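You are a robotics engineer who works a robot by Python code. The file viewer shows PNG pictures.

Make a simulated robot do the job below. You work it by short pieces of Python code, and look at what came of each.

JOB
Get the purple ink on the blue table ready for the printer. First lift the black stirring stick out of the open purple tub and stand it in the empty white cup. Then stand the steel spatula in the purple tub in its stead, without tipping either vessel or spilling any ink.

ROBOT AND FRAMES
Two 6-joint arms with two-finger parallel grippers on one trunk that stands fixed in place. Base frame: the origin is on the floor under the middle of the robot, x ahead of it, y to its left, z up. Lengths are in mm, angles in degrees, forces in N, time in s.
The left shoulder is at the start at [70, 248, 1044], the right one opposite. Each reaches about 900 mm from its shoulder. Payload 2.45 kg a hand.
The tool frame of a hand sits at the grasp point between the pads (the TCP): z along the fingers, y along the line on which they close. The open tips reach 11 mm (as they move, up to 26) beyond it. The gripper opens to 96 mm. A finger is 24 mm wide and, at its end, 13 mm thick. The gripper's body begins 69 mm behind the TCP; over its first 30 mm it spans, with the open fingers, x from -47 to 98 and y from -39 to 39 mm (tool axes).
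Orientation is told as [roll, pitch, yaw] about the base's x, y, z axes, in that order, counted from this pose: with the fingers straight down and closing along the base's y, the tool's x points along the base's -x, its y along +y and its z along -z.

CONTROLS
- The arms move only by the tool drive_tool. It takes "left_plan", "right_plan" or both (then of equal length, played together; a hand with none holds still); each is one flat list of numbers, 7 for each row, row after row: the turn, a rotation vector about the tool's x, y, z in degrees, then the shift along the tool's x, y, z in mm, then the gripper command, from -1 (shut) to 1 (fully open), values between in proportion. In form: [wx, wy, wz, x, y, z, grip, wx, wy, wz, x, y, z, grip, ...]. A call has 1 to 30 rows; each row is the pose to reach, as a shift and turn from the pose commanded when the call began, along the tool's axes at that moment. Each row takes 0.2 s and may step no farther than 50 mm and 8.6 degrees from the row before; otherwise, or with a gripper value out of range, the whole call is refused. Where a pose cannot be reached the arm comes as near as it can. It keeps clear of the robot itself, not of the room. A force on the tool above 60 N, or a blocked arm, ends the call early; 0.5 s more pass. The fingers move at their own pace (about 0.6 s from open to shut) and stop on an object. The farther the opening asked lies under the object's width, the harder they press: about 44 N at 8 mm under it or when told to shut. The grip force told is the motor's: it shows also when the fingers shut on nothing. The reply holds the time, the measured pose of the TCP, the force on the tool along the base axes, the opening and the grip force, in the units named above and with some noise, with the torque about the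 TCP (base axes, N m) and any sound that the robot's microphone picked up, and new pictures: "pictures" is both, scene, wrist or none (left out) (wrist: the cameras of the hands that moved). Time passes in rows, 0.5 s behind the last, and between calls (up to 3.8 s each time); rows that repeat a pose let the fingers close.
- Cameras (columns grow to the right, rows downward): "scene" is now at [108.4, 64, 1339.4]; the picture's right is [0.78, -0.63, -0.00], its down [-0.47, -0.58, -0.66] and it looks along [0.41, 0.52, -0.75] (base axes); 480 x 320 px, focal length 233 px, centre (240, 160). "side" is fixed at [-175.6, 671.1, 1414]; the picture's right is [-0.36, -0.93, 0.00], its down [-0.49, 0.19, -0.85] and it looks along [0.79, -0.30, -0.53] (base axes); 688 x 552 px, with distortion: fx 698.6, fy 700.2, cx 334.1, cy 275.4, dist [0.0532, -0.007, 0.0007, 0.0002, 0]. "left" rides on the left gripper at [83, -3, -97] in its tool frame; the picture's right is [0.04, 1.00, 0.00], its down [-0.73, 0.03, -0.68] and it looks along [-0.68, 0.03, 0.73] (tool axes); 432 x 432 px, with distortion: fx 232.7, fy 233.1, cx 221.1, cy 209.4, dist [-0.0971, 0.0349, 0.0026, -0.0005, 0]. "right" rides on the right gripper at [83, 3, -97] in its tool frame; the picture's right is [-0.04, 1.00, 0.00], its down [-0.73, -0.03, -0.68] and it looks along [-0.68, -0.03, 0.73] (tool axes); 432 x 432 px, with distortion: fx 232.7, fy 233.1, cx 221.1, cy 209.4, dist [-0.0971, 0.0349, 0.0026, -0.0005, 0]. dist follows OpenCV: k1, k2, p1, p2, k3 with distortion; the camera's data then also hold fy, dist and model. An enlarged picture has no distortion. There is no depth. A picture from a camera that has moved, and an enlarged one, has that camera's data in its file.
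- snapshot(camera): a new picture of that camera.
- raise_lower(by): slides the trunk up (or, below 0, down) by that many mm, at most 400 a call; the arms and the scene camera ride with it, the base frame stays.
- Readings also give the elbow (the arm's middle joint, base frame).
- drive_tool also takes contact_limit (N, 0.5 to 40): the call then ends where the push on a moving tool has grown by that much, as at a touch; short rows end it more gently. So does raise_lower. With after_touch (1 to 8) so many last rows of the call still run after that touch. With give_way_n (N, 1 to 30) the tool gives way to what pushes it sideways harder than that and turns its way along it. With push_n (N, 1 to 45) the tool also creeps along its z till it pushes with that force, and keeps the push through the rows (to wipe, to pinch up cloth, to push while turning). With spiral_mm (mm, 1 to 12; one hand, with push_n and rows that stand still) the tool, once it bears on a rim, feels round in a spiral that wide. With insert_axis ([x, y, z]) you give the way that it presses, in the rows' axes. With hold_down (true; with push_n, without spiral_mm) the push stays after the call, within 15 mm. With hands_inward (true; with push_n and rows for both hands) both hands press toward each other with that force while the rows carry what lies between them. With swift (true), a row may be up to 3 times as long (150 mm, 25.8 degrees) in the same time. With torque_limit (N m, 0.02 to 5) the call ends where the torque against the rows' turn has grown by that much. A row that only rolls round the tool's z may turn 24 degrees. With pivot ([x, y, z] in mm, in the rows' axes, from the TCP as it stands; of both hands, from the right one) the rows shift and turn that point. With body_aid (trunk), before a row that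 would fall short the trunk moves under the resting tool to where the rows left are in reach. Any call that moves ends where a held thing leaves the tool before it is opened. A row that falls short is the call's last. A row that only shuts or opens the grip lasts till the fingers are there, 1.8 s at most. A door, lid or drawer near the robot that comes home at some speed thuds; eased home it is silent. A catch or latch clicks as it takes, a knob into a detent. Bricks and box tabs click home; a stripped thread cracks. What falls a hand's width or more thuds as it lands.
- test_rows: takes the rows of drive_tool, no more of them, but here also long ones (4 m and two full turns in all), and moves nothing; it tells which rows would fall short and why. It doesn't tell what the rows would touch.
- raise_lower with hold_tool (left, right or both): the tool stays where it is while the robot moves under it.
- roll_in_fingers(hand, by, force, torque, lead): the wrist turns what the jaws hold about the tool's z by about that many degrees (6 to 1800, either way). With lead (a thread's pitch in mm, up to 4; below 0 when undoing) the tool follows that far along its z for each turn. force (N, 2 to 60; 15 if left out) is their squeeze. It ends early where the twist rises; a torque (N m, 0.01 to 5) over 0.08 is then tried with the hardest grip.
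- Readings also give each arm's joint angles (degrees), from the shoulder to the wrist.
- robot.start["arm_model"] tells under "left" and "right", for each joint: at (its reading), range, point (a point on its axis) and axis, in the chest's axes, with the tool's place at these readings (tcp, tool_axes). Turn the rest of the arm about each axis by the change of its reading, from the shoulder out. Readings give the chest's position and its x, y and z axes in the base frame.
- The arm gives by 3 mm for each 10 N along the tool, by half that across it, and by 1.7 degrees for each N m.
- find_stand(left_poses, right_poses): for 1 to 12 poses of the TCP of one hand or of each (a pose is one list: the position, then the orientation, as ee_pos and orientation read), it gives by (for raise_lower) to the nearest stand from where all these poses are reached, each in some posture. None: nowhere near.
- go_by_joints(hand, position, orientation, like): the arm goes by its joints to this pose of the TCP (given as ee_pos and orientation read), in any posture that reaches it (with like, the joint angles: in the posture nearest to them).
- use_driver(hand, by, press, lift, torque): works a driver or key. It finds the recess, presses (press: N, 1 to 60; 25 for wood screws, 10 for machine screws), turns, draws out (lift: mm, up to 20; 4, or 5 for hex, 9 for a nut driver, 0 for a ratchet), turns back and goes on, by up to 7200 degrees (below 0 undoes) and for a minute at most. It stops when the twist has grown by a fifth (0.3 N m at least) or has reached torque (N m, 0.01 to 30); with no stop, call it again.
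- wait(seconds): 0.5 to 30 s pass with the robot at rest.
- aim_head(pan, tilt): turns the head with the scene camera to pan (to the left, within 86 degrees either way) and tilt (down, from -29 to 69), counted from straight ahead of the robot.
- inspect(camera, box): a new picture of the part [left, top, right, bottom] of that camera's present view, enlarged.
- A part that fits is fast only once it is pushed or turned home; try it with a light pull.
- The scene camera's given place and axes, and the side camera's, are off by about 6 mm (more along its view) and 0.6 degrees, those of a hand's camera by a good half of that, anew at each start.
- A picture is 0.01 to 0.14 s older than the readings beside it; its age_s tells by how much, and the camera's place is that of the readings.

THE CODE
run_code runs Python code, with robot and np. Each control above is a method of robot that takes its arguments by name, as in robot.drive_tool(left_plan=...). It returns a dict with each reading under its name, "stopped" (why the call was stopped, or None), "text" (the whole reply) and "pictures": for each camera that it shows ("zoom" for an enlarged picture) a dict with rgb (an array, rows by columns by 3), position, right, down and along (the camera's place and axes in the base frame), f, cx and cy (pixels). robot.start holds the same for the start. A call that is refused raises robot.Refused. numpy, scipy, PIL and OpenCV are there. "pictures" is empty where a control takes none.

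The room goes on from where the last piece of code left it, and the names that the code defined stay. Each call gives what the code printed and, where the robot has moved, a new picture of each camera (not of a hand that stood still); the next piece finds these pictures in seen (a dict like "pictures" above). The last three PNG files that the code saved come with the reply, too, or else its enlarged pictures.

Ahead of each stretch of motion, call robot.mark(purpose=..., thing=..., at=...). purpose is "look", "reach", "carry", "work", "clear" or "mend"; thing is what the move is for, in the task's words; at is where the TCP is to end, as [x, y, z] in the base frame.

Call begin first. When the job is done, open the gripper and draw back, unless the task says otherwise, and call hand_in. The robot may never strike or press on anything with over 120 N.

Request:
begin()

```text
The code runs in /workdir/runs/start0.
time_s: 0.0
left_ee_pos: [680.6, 248.0, 1008.3]
left_orientation: [0.0, 0.1, 0.1]
left_ft_force: [0.0, -0.1, -0.8]
left_wrist_torque: [0.03, -0.03, -0.01]
left_width: 96.0
left_grip_force: 0.0
left_joint angles: [132.7, 0.0, 0.0, 59.1, 0.0, -73.4, 0.0]
left_elbow: [367.8, 248.5, 1277.5]
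right_ee_pos: [679.8, -248.2, 1009.9]
right_orientation: [-0.1, 0.2, -0.1]
right_ft_force: [0.2, -1.0, -0.6]
right_wrist_torque: [-0.01, 0.02, 0.0]
right_width: 96.2
right_grip_force: 0.1
right_joint angles: [132.9, 0.0, 0.0, 59.0, -0.1, -73.6, 0.1]
right_elbow: [366.0, -247.7, 1276.9]
trunk travel left (down, up): [-529.0, 311.0]
chest position: [4.5, -1.3, 1043.2]
chest axes: [[1.0, 0.0, -0.0048], [0.0, 1.0, 0.0], [0.0048, 0.0, 1.0]]
head pan, tilt: [51.0, 48.3]
at 0 s; pictures: scene, right, left, side
```

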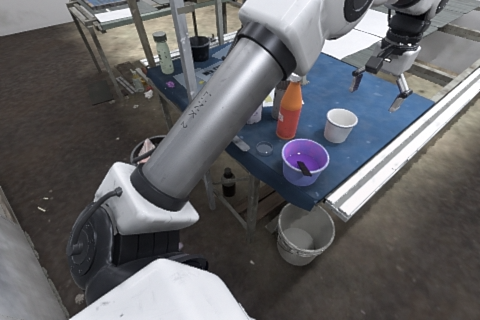

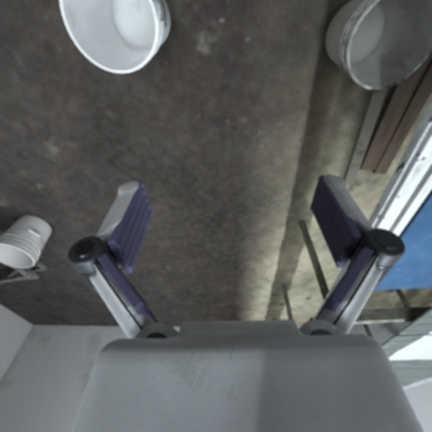

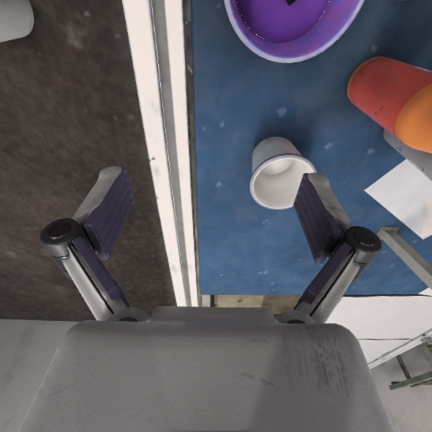

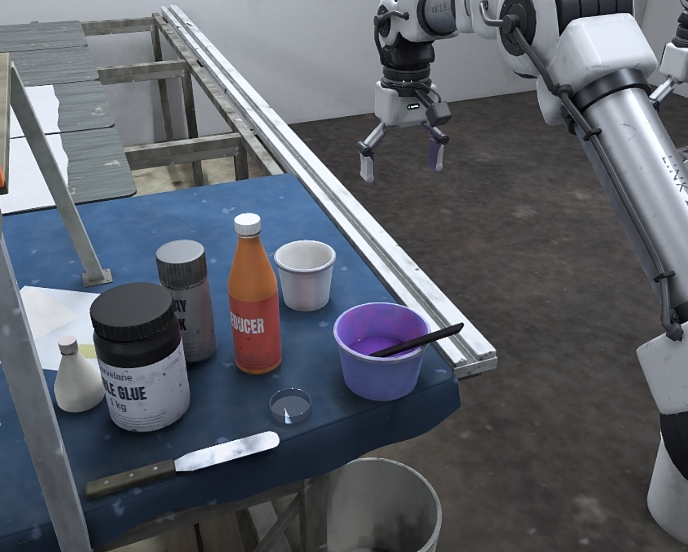

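```python
from PIL import Image
import cv2, json
S=robot.start
for k,v in S.items():
    if k not in('pictures','text'): print(k,v)
for k,p in S['pictures'].items():
    print(k,{a:b for a,b in p.items() if a!='rgb'})
z1=robot.inspect(camera='side',box=[320,270,490,410])
z2=robot.inspect(camera='scene',box=[270,100,370,200])
z3=robot.inspect(camera='side',box=[70,370,320,530])
for z in (z1,z2,z3):
    print({a:(b if a!='rgb' else b.shape) for a,b in z['pictures']['zoom'].items()})
```

```text
stopped None
time_s 0.0
left_ee_pos [680.6, 248.0, 1008.3]
left_orientation [0.0, 0.1, 0.1]
left_ft_force [0.0, -0.1, -0.8]
left_wrist_torque [0.03, -0.03, -0.01]
left_width 96.0
left_grip_force 0.0
left_joint angles [132.7, 0.0, 0.0, 59.1, 0.0, -73.4, 0.0]
left_elbow [367.8, 248.5, 1277.5]
right_ee_pos [679.8, -248.2, 1009.9]
right_orientation [-0.1, 0.2, -0.1]
right_ft_force [0.2, -1.0, -0.6]
right_wrist_torque [-0.01, 0.02, 0.0]
right_width 96.2
right_grip_force 0.1
right_joint angles [132.9, 0.0, 0.0, 59.0, -0.1, -73.6, 0.1]
right_elbow [366.0, -247.7, 1276.9]
trunk travel left (down, up) [-529.0, 311.0]
chest position [4.5, -1.3, 1043.2]
chest axes [[1.0, 0.0, -0.0048], [0.0, 1.0, 0.0], [0.0048, 0.0, 1.0]]
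head pan, tilt [51.0, 48.3]
arm_model {'left': {'at': [132.75, 0.01, 0.0, 59.1, 0.01, -73.43, -0.01], 'range': [[-66.0, 170.0], [-23.0, 147.0], [0.0, 0.0], [2.0, 144.0], [-164.0, 164.0], [-115.0, 115.0], [-172.0, 172.0]], 'point': [[65.0, 175.9, 0.6], [65.0, 248.2, 0.6], [147.4, 248.2, 77.5], [360.9, 248.2, 234.3], [465.2, 248.2, 236.5], [668.5, 248.3, 177.9], [669.0, 248.2, 122.9]], 'axis': [[0.0, -1.0, 0.0], [-0.6823, 0.0, 0.7311], [0.0, 0.0, 0.0], [-0.0001, 1.0, 0.0], [-0.9609, -0.0001, 0.277], [0.0001, -1.0, 0.0003], [-0.0085, 0.0003, 1.0]], 'slides': [False, False, False, False, False, False, False], 'tcp': [670.2, 248.2, -28.7], 'tool_axes': [[-1.0, 0.0001, -0.0085], [0.0001, 1.0, -0.0003], [0.0085, -0.0003, -1.0]]}, 'right': {'at': [132.86, 0.0, 0.0, 59.04, -0.05, -73.6, 0.07], 'range': [[-66.0, 170.0], [-23.0, 147.0], [0.0, 0.0], [2.0, 144.0], [-164.0, 164.0], [-115.0, 115.0], [-172.0, 172.0]], 'point': [[65.0, -175.9, 0.6], [65.0, -248.3, 0.6], [147.3, -248.3, 77.6], [360.4, -248.3, 234.9], [464.7, -248.3, 237.4], [668.2, -248.3, 179.4], [668.7, -248.3, 124.4]], 'axis': [[0.0, -1.0, 0.0], [0.6837, 0.0, -0.7297], [0.0, 0.0, 0.0], [0.0, 1.0, 0.0001], [0.9617, 0.0, -0.2741], [0.0002, -1.0, 0.0008], [0.0086, -0.0008, -1.0]], 'slides': [False, False, False, False, False, False, False], 'tcp': [670.0, -248.5, -27.2], 'tool_axes': [[-1.0, 0.001, -0.0086], [0.001, 1.0, -0.0008], [0.0086, -0.0008, -1.0]]}}
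scene {'position': array([ 108.4,   64. , 1339.4]), 'right': array([ 0.7771, -0.6294, -0.0037]), 'down': array([-0.4735, -0.5807, -0.6623]), 'along': array([ 0.4147,  0.5164, -0.7492]), 'f': 232.8, 'cx': 240.0, 'cy': 160.0, 'age_s': 0.04}
right {'position': array([ 597.5, -244.7, 1106.9]), 'right': array([ 4.070e-02,  9.992e-01, -3.000e-04]), 'down': array([ 0.7335, -0.0297,  0.679 ]), 'along': array([ 0.6785, -0.0279, -0.7341]), 'f': 232.7, 'cx': 221.1, 'cy': 209.4, 'fy': 233.1, 'dist': array([-0.0971,  0.0349,  0.0026, -0.0005,  0.    ]), 'model': 'radial', 'age_s': 0.025}
left {'position': array([ 597.7,  244.8, 1106.3]), 'right': array([-4.130e-02,  9.991e-01, -5.000e-04]), 'down': array([0.7353, 0.0308, 0.6771]), 'along': array([ 0.6764,  0.0277, -0.7359]), 'f': 232.7, 'cx': 221.1, 'cy': 209.4, 'fy': 233.1, 'dist': array([-0.0971,  0.0349,  0.0026, -0.0005,  0.    ]), 'model': 'radial', 'age_s': 0.049}
side {'position': array([-175.6,  671.1, 1414. ]), 'right': array([-0.3594, -0.9332,  0.    ]), 'down': array([-0.4938,  0.1902, -0.8485]), 'along': array([ 0.7918, -0.3049, -0.5292]), 'f': 698.6, 'cx': 334.1, 'cy': 275.4, 'fy': 700.2, 'dist': array([ 0.0532, -0.007 ,  0.0007,  0.0002,  0.    ]), 'model': 'radial', 'age_s': 0.02}
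{'position': array([-175.6,  671.1, 1414. ]), 'right': array([-0.3594, -0.9332,  0.    ]), 'down': array([-0.4938,  0.1902, -0.8485]), 'along': array([ 0.7918, -0.3049, -0.5292]), 'f': 2746.3, 'cx': 66.0, 'cy': 21.0, 'age_s': 0.02, 'rgb': (548, 688, 3)}
{'position': array([ 108.4,   64. , 1339.4]), 'right': array([ 0.7771, -0.6294, -0.0037]), 'down': array([-0.4735, -0.5807, -0.6623]), 'along': array([ 0.4147,  0.5164, -0.7492]), 'f': 744.8, 'cx': -16.0, 'cy': 192.0, 'age_s': 0.04, 'rgb': (320, 480, 3)}
{'position': array([-175.6,  671.1, 1414. ]), 'right': array([-0.3594, -0.9332,  0.    ]), 'down': array([-0.4938,  0.1902, -0.8485]), 'along': array([ 0.7918, -0.3049, -0.5292]), 'f': 1938.3, 'cx': 726.8, 'cy': -205.7, 'age_s': 0.02, 'rgb': (548, 688, 3)}
at 0 s; pictures: 002_zoom.png, 003_zoom.png, 004_zoom.png
```

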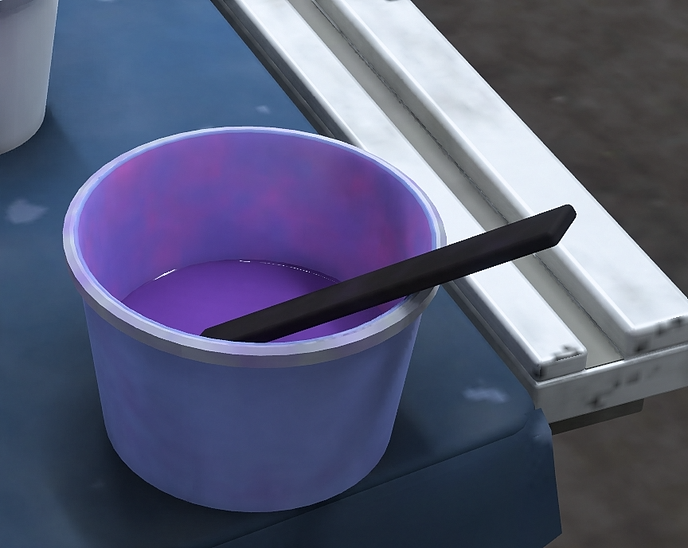

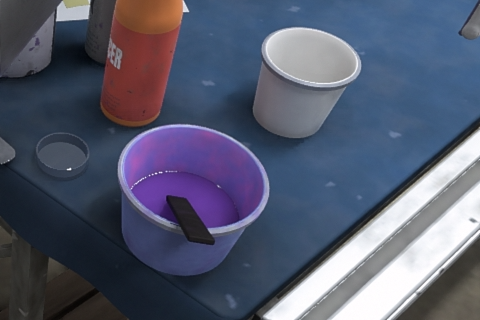

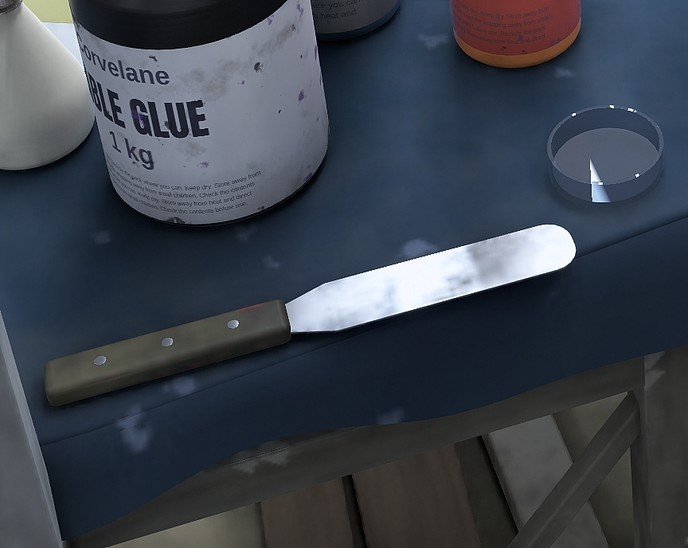

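```python
def Z(cam,box):
    return robot.inspect(camera=cam,box=box)['pictures']['zoom']
def ray(p,u,v):
    fx=p['f']; fy=p.get('fy',fx)
    if 'dist' in p and p['dist'] is not None:
        K=np.array([[fx,0,p['cx']],[0,fy,p['cy']],[0,0,1.]])
        x,y=cv2.undistortPoints(np.array([[[u,v]]],float),K,np.array(p['dist'],float))[0,0]
    else:
        x=(u-p['cx'])/fx; y=(v-p['cy'])/fy
    d=np.array(p['right'])*x+np.array(p['down'])*y+np.array(p['along'])
    return np.array(p['position'],float),d/np.linalg.norm(d)
def proj(p,X):
    X=np.atleast_2d(X)-np.array(p['position'])
    x=X@p['right']/(X@p['along']); y=X@p['down']/(X@p['along'])
    if 'dist' in p and p['dist'] is not None:
        k1,k2,p1,p2,k3=p['dist']; r2=x*x+y*y; s=1+k1*r2+k2*r2**2+k3*r2**3
        x,y=x*s+2*p1*x*y+p2*(r2+2*x*x), y*s+p1*(r2+2*y*y)+2*p2*x*y
    return np.c_[p['cx']+p['f']*x,p['cy']+p.get('fy',p['f'])*y]
def tri(*obs):
    A=np.zeros((3,3));b=np.zeros(3);rs=[ray(*o) for o in obs]
    for o,d in rs:
        M=np.eye(3)-np.outer(d,d);A+=M;b+=M@o
    X=np.linalg.solve(A,b)
    return X.round(1),[round(float(np.linalg.norm(np.cross(X-o,d))),1) for o,d in rs]
def onz(p,u,v,z):
    o,d=ray(p,u,v); return (o+d*(z-o[2])/d[2]).round(1)
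def save(p,name,s=1):
    im=Image.fromarray(p['rgb']); im.resize((int(im.width*s),int(im.height*s)),Image.LANCZOS).save(name)
side_tub=z1['pictures']['zoom']; side_spat=z3['pictures']['zoom']; sc_both=z2['pictures']['zoom']
sc_tub=Z('scene',[276,134,336,190]); save(sc_tub,'a.png',2)
sc_cup=Z('scene',[312,98,372,152]); save(sc_cup,'b.png',2)
side_cup=Z('side',[245,225,365,325]); save(side_cup,'c.png',1)
```

```text
at 0 s; pictures: a.png, b.png, c.png
```

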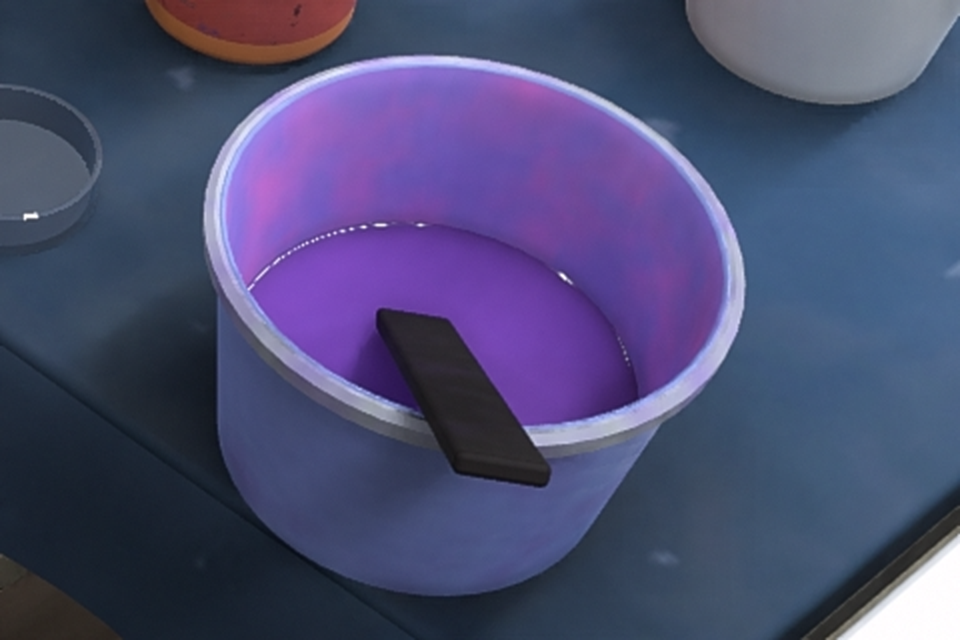

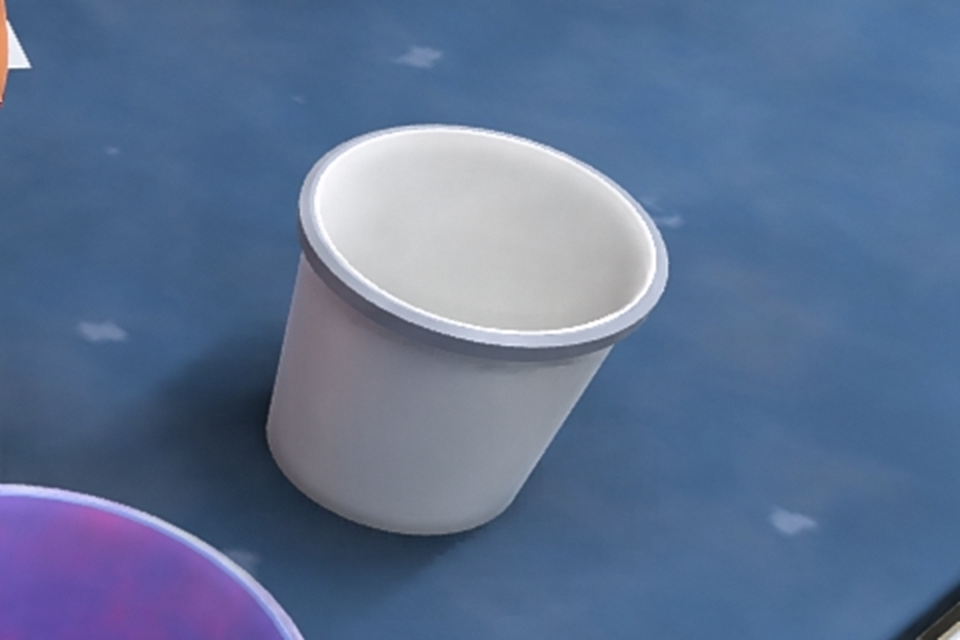

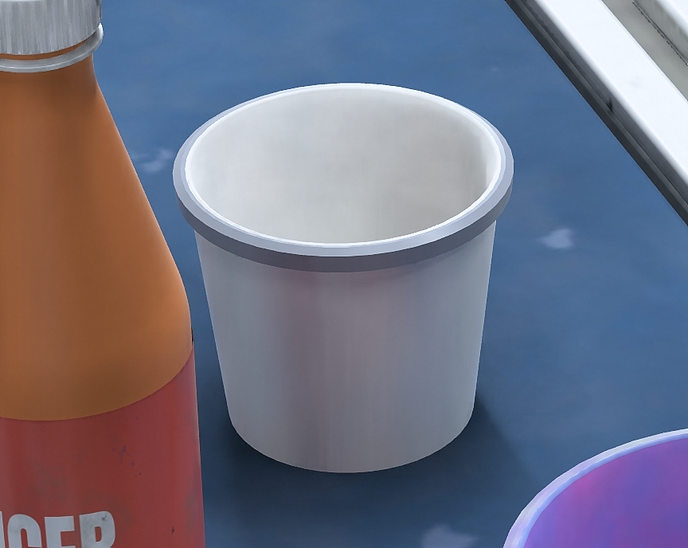

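```python
l_cup=Z('left',[225,115,345,235]); save(l_cup,'a.png',2)
l_tub=Z('left',[215,0,375,130]); save(l_tub,'b.png',2)
save(S['pictures']['side'],'c.png',2)
```

```text
at 0 s; pictures: a.png, b.png, c.png
```

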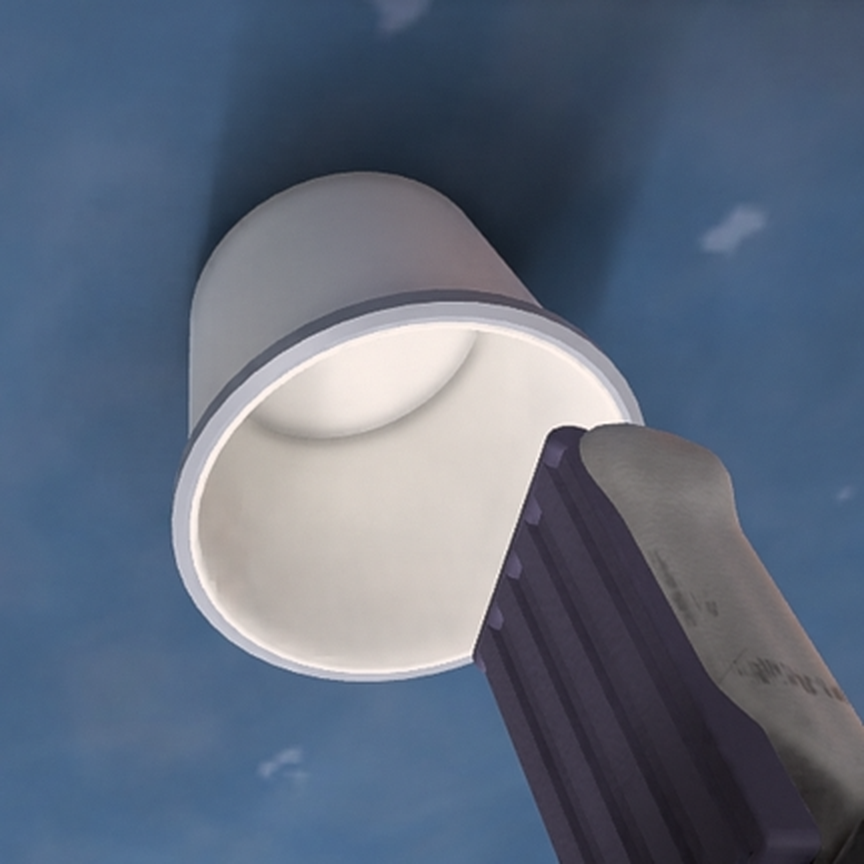

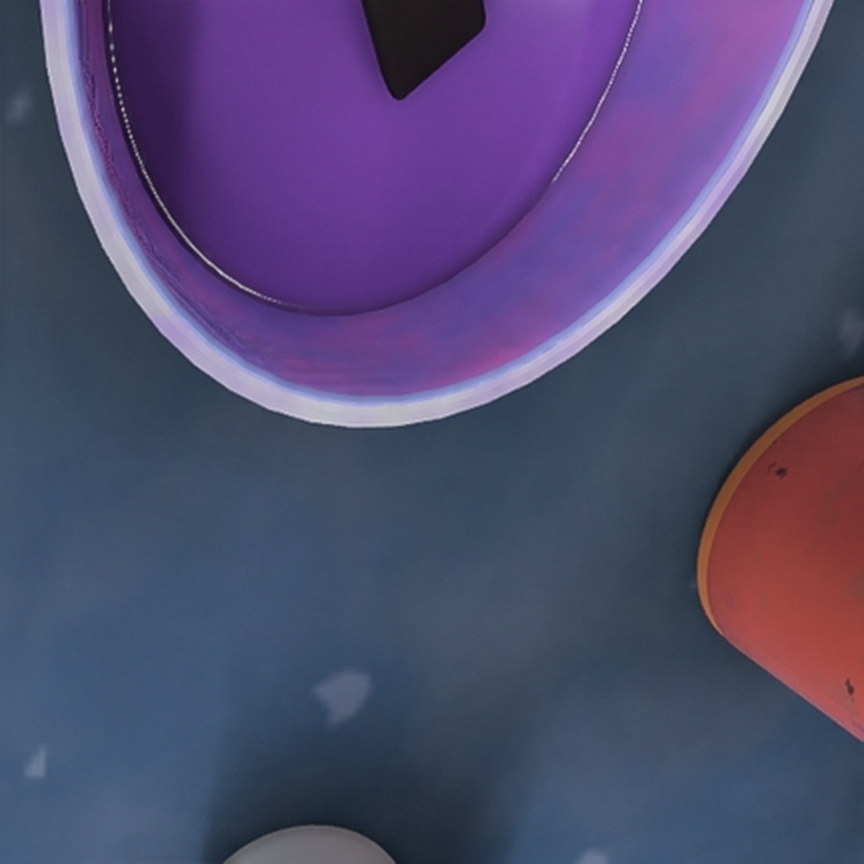

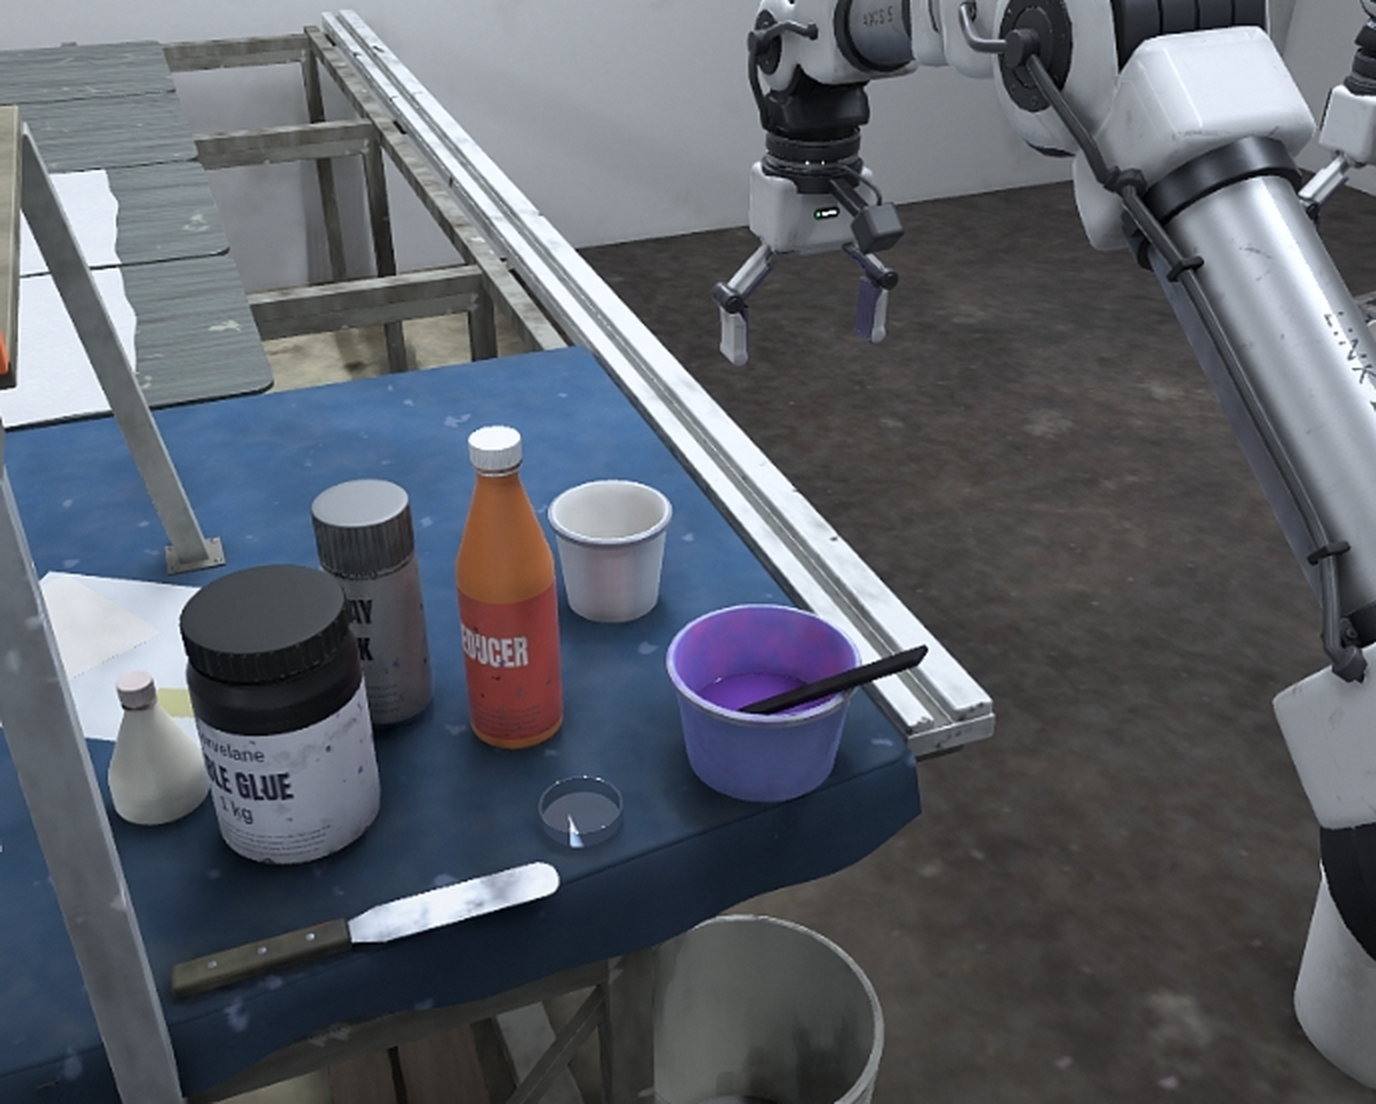

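```python
from scipy.optimize import least_squares
P=S['pictures']
print('spotA',tri((side_cup,447,540),(sc_cup,238/2,558/2),(l_tub,342/2,697/2)))
print('spotC',tri((side_cup,152,158),(sc_cup,102/2,331/2),(l_cup,733/2,228/2)))
print('spotB',tri((side_cup,557,239),(sc_cup,793/2,521/2),(P['left'],219.5,184.5)))
print('stick in ink L corner',tri((side_tub,206,328),(sc_tub,380/2,309/2),(l_tub,486/2,25/2)))
print('stick in ink R corner',tri((sc_tub,446/2,318/2),(l_tub,398/2,100/2)))
print('stick top corners',tri((side_tub,556,233),(sc_tub,457/2,459/2)),tri((side_tub,569,205),(sc_tub,548/2,466/2)))
def fitc(obs,x0,fixz=None):
    def res(x):
        r=[]
        for p,pts in obs:
            for u,v in pts:
                o,d=ray(p,u,v); z=x[2] if fixz is None else fixz; X=o+d*(z-o[2])/d[2]
                r.append(np.hypot(X[0]-x[0],X[1]-x[1])-x[3])
        return np.array(r)
    s=least_squares(res,x0); return s.x.round(1),np.abs(s.fun).max().round(1)
h=lambda L:[(a/2,b/2) for a,b in L]
tubobs=[(side_tub,[(63,232),(100,168),(160,138),(240,126),(330,138),(400,172),(445,235),(400,315),(330,345),(250,355),(170,342),(100,301)]),
 (sc_tub,h([(204,215),(240,125),(320,72),(425,55),(560,80),(680,155),(745,280),(700,385),(620,432),(400,428),(300,373),(230,297)])),
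 (l_tub,h([(42,20),(60,135),(100,245),(180,345),(280,412),(370,427),(470,407),(600,333),(720,215),(820,35)]))]
print('tub',fitc(tubobs,[490,300,850,65]))
for i,j in((0,1),(0,2),(1,2)): print(fitc([tubobs[i],tubobs[j]],[490,300,850,65]))
cupobs=[(side_cup,[(173,172),(205,122),(270,92),(350,83),(440,97),(495,128),(514,167),(490,213),(420,247),(340,256),(260,247),(195,215)]),
 (sc_cup,h([(300,205),(335,147),(430,124),(540,143),(630,192),(668,265),(630,325),(530,347),(420,325),(330,267)])),
 (l_cup,h([(172,530),(200,450),(280,362),(370,313),(460,302),(560,325),(620,385),(450,668),(360,682),(260,654),(195,595)]))]
print('cup',fitc(cupobs,[690,330,850,45]))
for i,j in((0,1),(0,2),(1,2)): print(fitc([cupobs[i],cupobs[j]],[690,300,850,45]))
```

```text
spotA (array([724.1, 347.7, 727.8]), [6.1, 4.0, 2.8])
spotC (array([734.7, 409.2, 821.8]), [42.0, 38.6, 12.0])
spotB (array([875. , 250.6, 727.4]), [5.0, 1.8, 3.4])
stick in ink L corner (array([572.6, 334.3, 765.8]), [7.4, 5.2, 7.0])
stick in ink R corner (array([590. , 326.8, 754.1]), [1.7, 1.7])
stick top corners (array([465.9, 248. , 863.9]), [2.5, 2.5]) (array([481.2, 234.3, 862.2]), [2.9, 2.9])
tub (array([568.6, 315.4, 810.3,  71.6]), np.float64(6.7))
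(array([564.7, 315.4, 813.1,  70.6]), np.float64(4.9))
(array([568.9, 313.5, 808.1,  71.7]), np.float64(4.3))
(array([570.2, 316.5, 811.4,  71.6]), np.float64(1.9))
cup (array([809.1, 351. , 812.1,  53. ]), np.float64(7.6))
(array([803.6, 350.6, 815. ,  53.3]), np.float64(6.5))
(array([-191826.6, -202224.3,    1183.3,  279266.8]), np.float64(20.5))
(array([809.1, 351.8, 815.5,  52.6]), np.float64(2.2))
at 0 s; pictures: none, as the robot has not moved
```

```python
def rect(p,z,xr=(450,1150),yr=(150,850),s=1.4):
    xs=np.arange(xr[1],xr[0],-1/s); ys=np.arange(yr[1],yr[0],-1/s)
    Y,X=np.meshgrid(ys,xs)
    uv=proj(p,np.c_[X.ravel(),Y.ravel(),np.full(X.size,z)]).astype(np.float32)
    return cv2.remap(p['rgb'],uv[:,0].reshape(X.shape),uv[:,1].reshape(X.shape),cv2.INTER_CUBIC)
def mosaic(cam,boxes,z,**k):
    out=None; ps=[]
    for b in boxes:
        p=Z(cam,b); ps.append(p)
        r=rect(p,z,**k); q=dict(p); q['rgb']=np.full_like(p['rgb'],255); m=rect(q,z,**k)[...,0]==255
        m=cv2.erode(m.astype(np.uint8),np.ones((5,5)))>0
        if out is None: out=np.zeros_like(r)
        out[m]=r[m]
    return out,ps
ms,ps_side=mosaic('side',[[x,y,x+250,y+200] for x in (0,240) for y in (160,350)],728)
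mc,ps_sc=mosaic('scene',[[x,y,x+120,y+80] for x in (220,330) for y in (50,125)],728)
ml,ps_l=mosaic('left',[[x,y,x+170,y+170] for x in (120,262) for y in (0,150)],728)
for n,m in (('a',ms),('b',mc),('c',ml)): Image.fromarray(m).save(n+'.png')
```

```text
at 0 s; pictures: a.png, b.png, c.png
```

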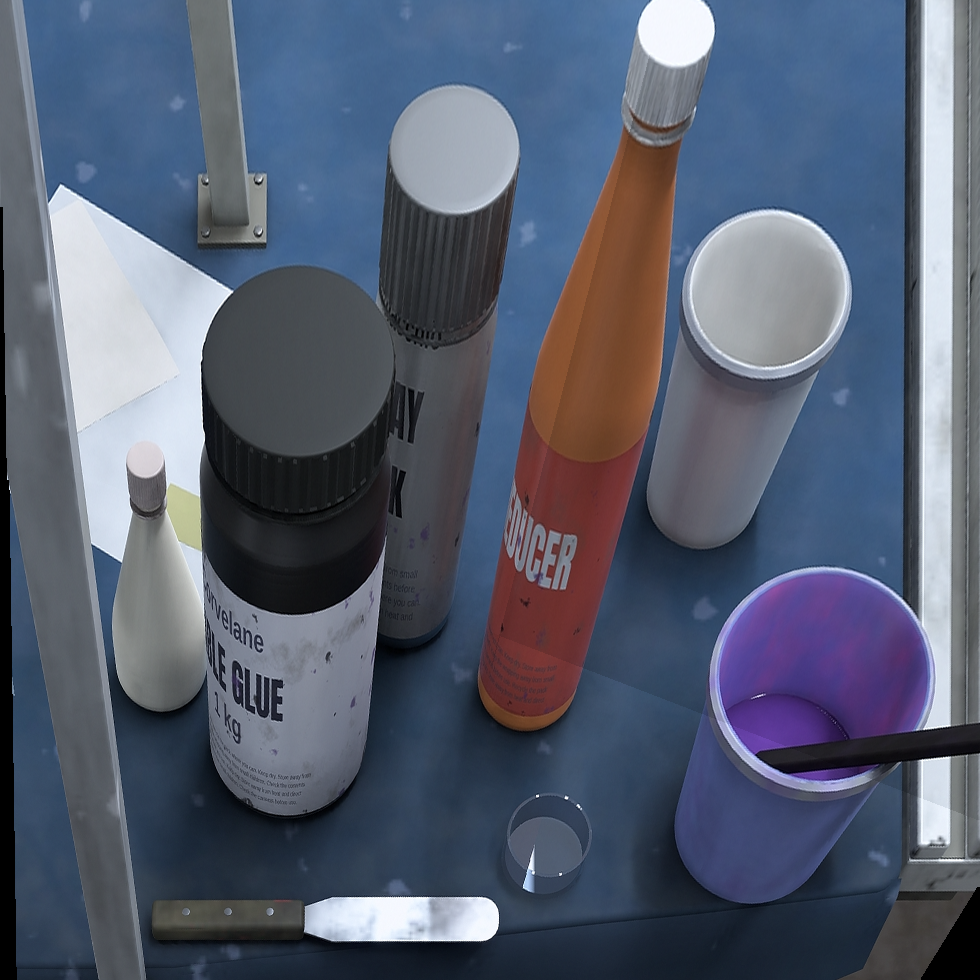

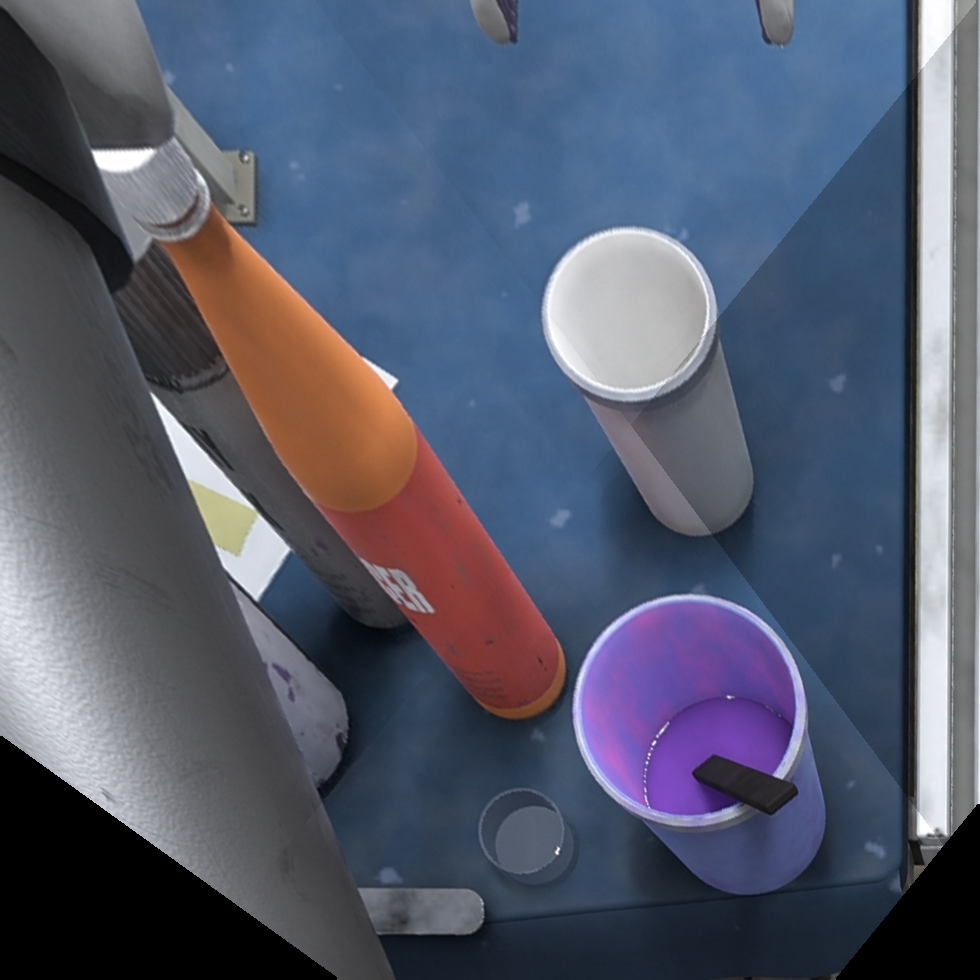

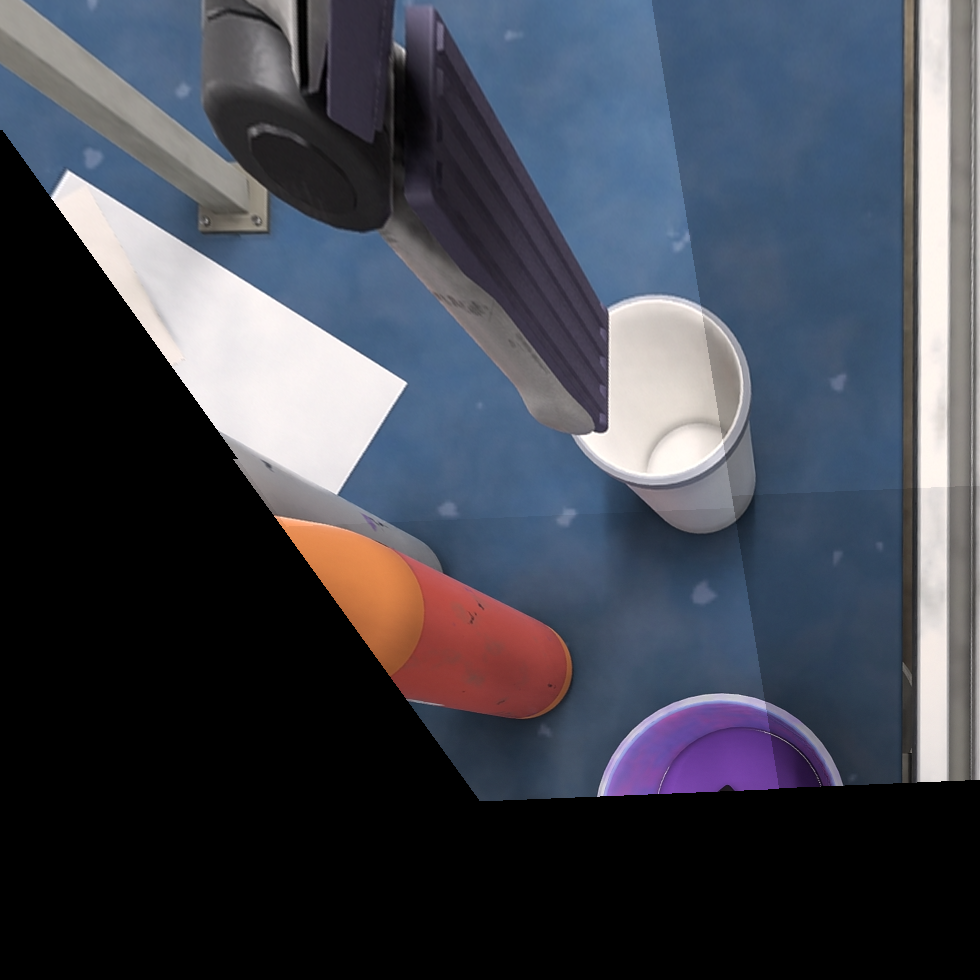

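```python
from scipy.spatial.transform import Rotation as Rot
R0=np.diag([-1.,1,-1])
def RM(o): return Rot.from_euler('xyz',o,degrees=True).as_matrix()@R0
def ORI(R): return Rot.from_matrix(R@R0).as_euler('xyz',degrees=True)
def draw(p,pts,name,s=1,col=(255,0,0),r=3):
    im=cv2.resize(p['rgb'],None,fx=s,fy=s,interpolation=cv2.INTER_CUBIC)
    for u,v in proj(p,np.array(pts,float)):
        if abs(u)<1e4 and abs(v)<1e4: cv2.circle(im,(int(round(u*s)),int(round(v*s))),r,col,-1)
    Image.fromarray(im).save(name)
g_side=Z('side',[345,105,460,195]); g_sc=Z('scene',[340,55,420,115]); g_l=Z('left',[30,40,400,410])
T=np.array(S['left_ee_pos']);R=RM(S['left_orientation'])
pts=[T+R@np.array([x,y,11]) for x in(-12,12) for y in(-48,48)]+[T]
draw(g_side,pts,'a.png',1.5);draw(g_sc,pts,'b.png',2);draw(g_l,pts,'c.png',2.5)
```

```text
at 0 s; pictures: a.png, b.png, c.png
```

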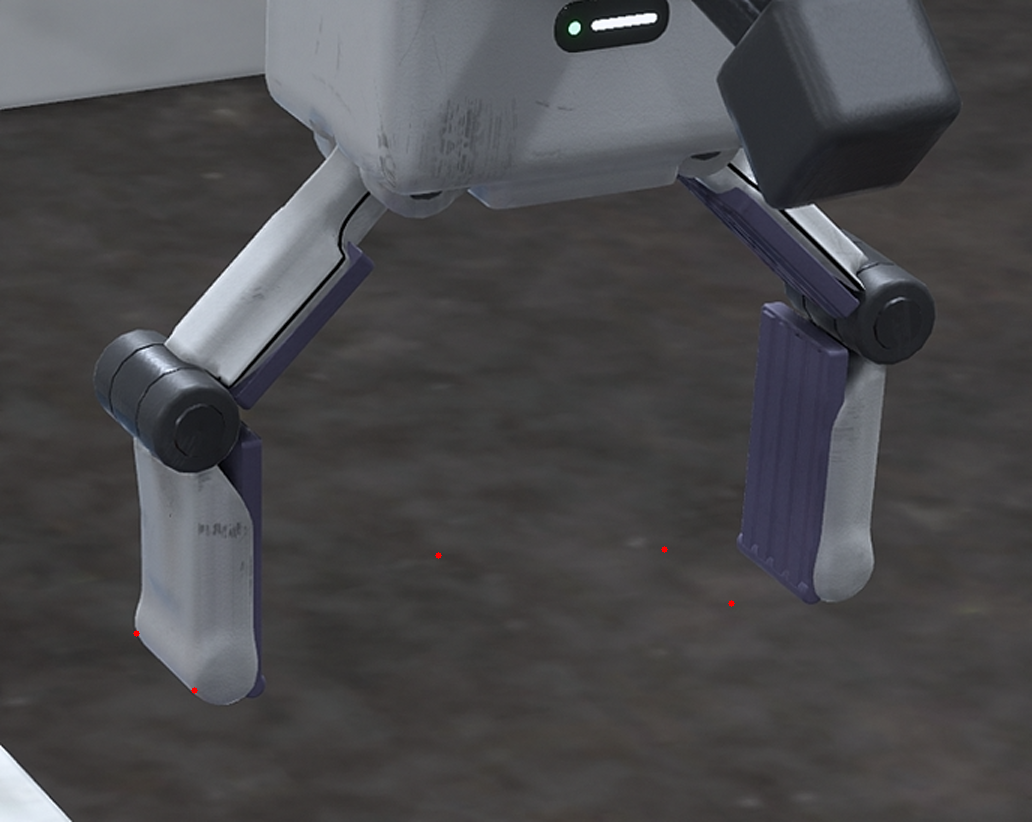

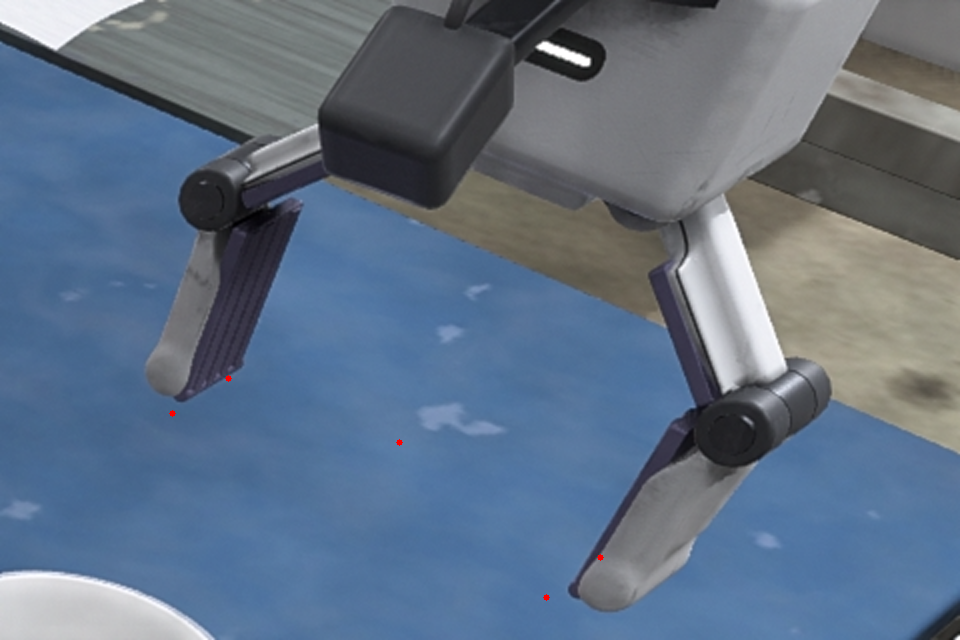

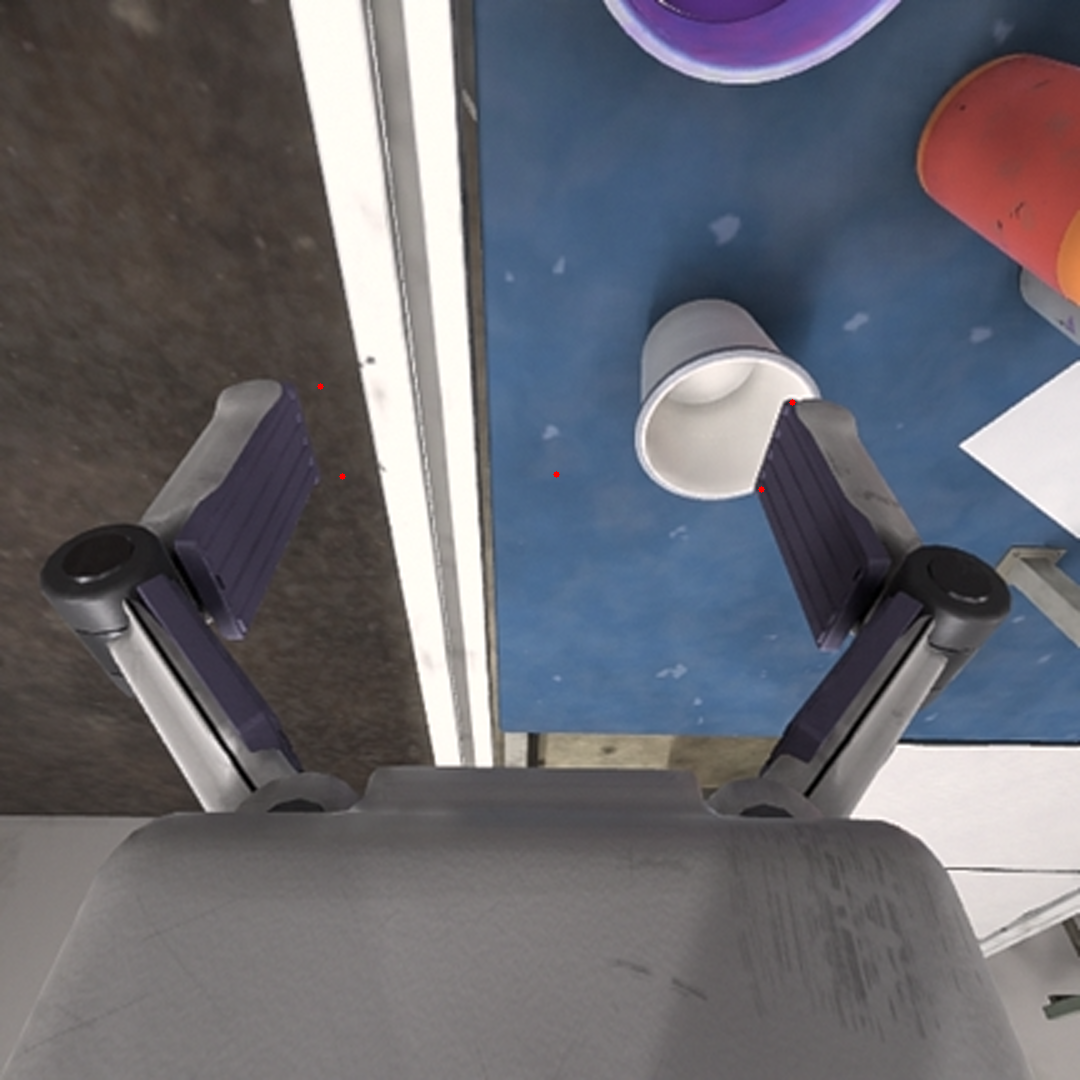

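```python
def rp(cam,u,v): # rectified px -> raw obs
    X=np.array([1150-v/1.4,850-u/1.4,728]); uv=proj(P[cam],X)[0]; return (cam,P[cam],uv[0],uv[1])
tab=[[rp('side',704,608),rp('left',704,593)],
[rp('side',841,397),rp('scene',838,383),rp('left',839,382)],
[rp('side',544,747),rp('scene',538,736),rp('left',544,731)],
[rp('side',527,233),rp('scene',521,213)],
[rp('side',512,47),rp('left',513,35)],
[rp('side',177,103),rp('left',183,91)],
[rp('side',86,172),rp('left',92,157)],
[rp('side',61,184),rp('left',68,170)],
[rp('scene',398,382),rp('left',407,383)],
[rp('scene',560,518),rp('left',567,517)],
[rp('scene',836,562),rp('left',837,557)],
[rp('scene',880,550),rp('left',880,546)],
[rp('side',874,856),rp('scene',875,850)],
[rp('side',398,887),rp('scene',388,876)],
[rp('side',268,248),rp('scene',258,225),rp('left',270,234)],
[rp('scene',472,403),rp('left',479,405)],
]
free=[[('side',side_tub,556,233),('scene',sc_tub,457/2,459/2)],[('side',side_tub,569,205),('scene',sc_tub,548/2,466/2)],
 [('scene',sc_tub,446/2,318/2),('left',l_tub,398/2,100/2)],[('scene',sc_tub,378/2,309/2),('left',l_tub,486/2,25/2)],
 [rp('side',499,919),rp('scene',485,912)]]
fing=[]
def F(cam,p,s,L):
    for kind,sx,sy,u,v in L: fing.append((cam,p,u/s,v/s,kind,sx,sy,T,R))
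F('side',g_side,1.5,[(0,1,1,262,690),(0,1,-1,808,600),(0,-1,-1,739,546),(1,1,1,199,431),(1,1,-1,898,323),(2,-1,-1,765,307),(2,1,-1,836,356),(2,1,1,261,439)])
F('scene',g_sc,2,[(0,1,1,184,400),(0,-1,1,243,364),(0,1,-1,572,592),(1,1,1,203,201),(1,1,-1,730,436),(2,-1,1,302,204),(2,1,1,247,235),(2,1,-1,674,425)])
F('left',g_l,2.5,[(0,1,1,787,403),(0,-1,1,755,486),(0,1,-1,296,389),(0,-1,-1,318,480),(1,1,1,957,578),(1,1,-1,98,555),(2,1,1,869,561),(2,-1,1,818,645),(2,1,-1,195,543),(2,-1,-1,245,635)])
cams=['side','scene','left']
def corr(p,c):
    A=np.c_[p['right'],p['down'],p['along']]; q=dict(p)
    q['position']=np.array(p['position'])+A@c[:3]; B=A@Rot.from_rotvec(np.radians(c[3:])).as_matrix()
    q['right'],q['down'],q['along']=B.T; return q
def rres(p,u,v,X):
    o,d=ray(p,u,v); return np.cross(X-o,d)
circs=[[('side',)+tubobs[0],('scene',)+tubobs[1],('left',)+tubobs[2]],[('side',)+cupobs[0],('scene',)+cupobs[1],('left',)+cupobs[2]]]
def BA(zt_prior=None):
    x0=np.r_[np.zeros(18),728,[11.5,49,10,14,58,-38,12,49,-30],[568,315,811,71,809,351,814,53],
      np.concatenate([onz(*o[0][1:],728)[:2] for o in tab]),np.concatenate([tri(*[a[1:] for a in o])[0] for o in free])]
    def res(x):
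        C={c:x[6*i:6*i+6] for i,c in enumerate(cams)}; r=[]
        for c in cams:
            s=.55 if c=='left' else 1
            r+=[C[c][:3]/(np.array([4,4,6])*s),C[c][3:]/(.4*s)]
        zt=x[18]; fp=x[19:28].reshape(3,3); r.append((fp[0]-[11.5,49,10.3])/[1,1.5,.7])
        if zt_prior: r.append([(zt-zt_prior)/.7])
        for cam,p,u,v,k,sx,sy,T_,R_ in fing: r.append(rres(corr(p,C[cam]),u,v,T_+R_@(fp[k]*[sx,sy,1]))/.8)
        for j,cc in enumerate(circs):
            c=x[28+4*j:32+4*j]
            for cam,p,pts in cc:
                q=corr(p,C[cam])
                for u,v in pts:
                    o,d=ray(q,u,v);X=o+d*(c[2]-o[2])/d[2]; r.append([(np.hypot(*(X[:2]-c[:2]))-c[3])/1.])
        i=36
        for o in tab:
            X=np.r_[x[i:i+2],zt]; i+=2
            for cam,p,u,v in o: r.append(rres(corr(p,C[cam]),u,v,X)/.7)
        for o in free:
            X=x[i:i+3]; i+=3
            for cam,p,u,v in o: r.append(rres(corr(p,C[cam]),u,v,X)/1.)
        return np.concatenate(r)
    s=least_squares(res,x0,loss='soft_l1'); x=s.x
    print('rms',np.sqrt((s.fun**2).mean()),np.abs(s.fun).max()); print(x[:18].reshape(3,6).round(2)); print('zt',x[18],x[19:28].round(1)); print('circ',x[28:36].round(1)); print(x[36+2*len(tab):].reshape(-1,3).round(1))
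    return {c:x[6*i:6*i+6] for i,c in enumerate(cams)},x
np.set_printoptions(suppress=True)
C,xs=BA()
```

```text
rms 0.4556939572141781 1.9902229952961576
[[-6.66 -0.66 -4.32 -0.03 -0.3   0.06]
 [ 2.6  -0.41  8.15 -0.13 -0.08 -0.27]
 [ 2.48 -0.27  2.76 -0.14  0.29  0.09]]
zt 718.2323556299608 [ 11.8  48.8  10.2  13.4  61.2 -36.2  11.5  50.2 -31.9]
circ [574.  320.4 805.5  71.3 815.7 357.4 807.3  53.4]
[[475.3 253.  855.7]
 [490.7 239.1 853.9]
 [592.5 330.2 750. ]
 [580.2 345.7 749.4]
 [500.8 504.4 723.6]]
at 0 s; pictures: none, as the robot has not moved
```

```python
zt=xs[18]
cs=lambda p:corr(p,C['side']); cc=lambda p:corr(p,C['scene']); cl=lambda p:corr(p,C['left'])
q=cs(side_spat)
for n,u,v,dz in [('tip',576,243,3),('butt bottom near',52,407,0),('butt top far',46,362,13),('butt top near',50,392,13),('handle front top far',282,299,13),('handle front top near',289,328,13),('front bottom near',291,341,0),('blade far',330,281,5),('blade near',338,330,5)]:
    print(n,onz(q,u,v,zt+dz))
print('tub base',fitc([(cs(side_tub),[(108,440),(140,478),(190,503),(250,512),(310,503),(360,480),(388,445)]),(cc(sc_tub),h([(222,455),(260,520),(340,575),(430,596),(510,582),(570,547)]))],[570,320,zt,55],fixz=zt+1))
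print('cup base',fitc([(cs(side_cup),[(233,425),(280,461),(350,472),(420,459),(468,425)]),(cc(sc_cup),h([(269,450),(310,497),(370,526),(430,534),(490,520)]))],[815,357,zt,40],fixz=zt+1))
print('ink',fitc([(cs(side_tub),[(125,299),(170,271),(240,260),(300,268),(335,281)]),(cc(sc_tub),h([(250,288),(300,245),(380,226),(480,233),(565,277),(620,345),(637,390)])),(cl(l_tub),h([(113,60),(150,188),(230,280),(330,315),(450,280),(560,172),(640,5)]))],[570,320,750,55]))
print('tub inner rim',fitc([(cs(side_tub),[(77,230),(250,341),(438,235),(240,131)]),(cc(sc_tub),h([(223,215),(727,275),(425,66),(560,427)]))],[570,320,750,55],fixz=805.5))
print('cup inner rim',fitc([(cs(side_cup),[(189,168),(345,244),(499,165),(350,89)]),(cc(sc_cup),h([(318,205),(650,262),(530,331),(430,131)]))],[815,357,750,50],fixz=807.3))
q=cs(P['side'])
print('bottle base',fitc([(q,h([(472,728),(490,744),(520,749),(548,741),(563,718)]))],[670,480,zt,35],fixz=zt))
print('jar base',fitc([(q,h([(220,835),(250,859),(295,864),(345,850),(380,805)]))],[630,650,zt,55],fixz=zt))
print('lid',onz(q,580/2,818/2,zt))
def height(p,u,v,xy):
    o,d=ray(p,u,v); t=(np.array(xy)-o[:2])@d[:2]/(d[:2]@d[:2]); return (o+t*d).round(1)
print('bottle top',height(q,495/2,438/2,[673,480]),'jar top',height(q,263/2,610/2,[635,655]))
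print('far leg foot',onz(q,196/2,557/2,zt+4))
print('table edge',onz(cs(side_spat),50,443,zt),onz(cs(side_spat),680,218,zt),onz(cs(side_tub),530,425,zt))
a=Z('side',[0,0,200,300]);save(a,'a.png',1.5)
b=Z('scene',[110,0,330,240]);save(b,'b.png',3)
c=Z('side',[0,330,220,552]);save(c,'c.png',1.5)
```

```text
tip [501.1 503.3 721.2]
butt bottom near [491.3 753.9 718.2]
butt top far [506.6 753.1 731.2]
butt top near [487.9 752.7 731.2]
handle front top far [506.3 646.  731.2]
handle front top near [487.1 646.1 731.2]
front bottom near [491.4 646.  718.2]
blade far [517.6 622.  723.2]
blade near [485.4 624.5 723.2]
tub base (array([573.3, 320.8, 718.2,  56.3]), np.float64(0.8))
cup base (array([814.8, 357.1, 718.1,  40.4]), np.float64(0.4))
ink (array([574.7, 320.7, 750.2,  56.5]), np.float64(1.2))
tub inner rim (array([574.9, 319.5, 751. ,  66.6]), np.float64(1.8))
cup inner rim (array([817.1, 357.5, 748.3,  48.3]), np.float64(1.3))
bottle base (array([678.1, 483.2, 718.2,  36. ]), np.float64(0.9))
jar base (array([636.9, 657.2, 718.2,  57.1]), np.float64(1.5))
lid [553.6 471.7 718.2]
bottle top [674.2 485.1 969.9] jar top [635.1 658.2 893.8]
far leg foot [1012.6  698.1  722.2]
table edge [470.7 756.4 718.2] [501.8 448.5 718.2] [528.2 220.4 718.2]
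at 0 s; pictures: a.png, b.png, c.png
```

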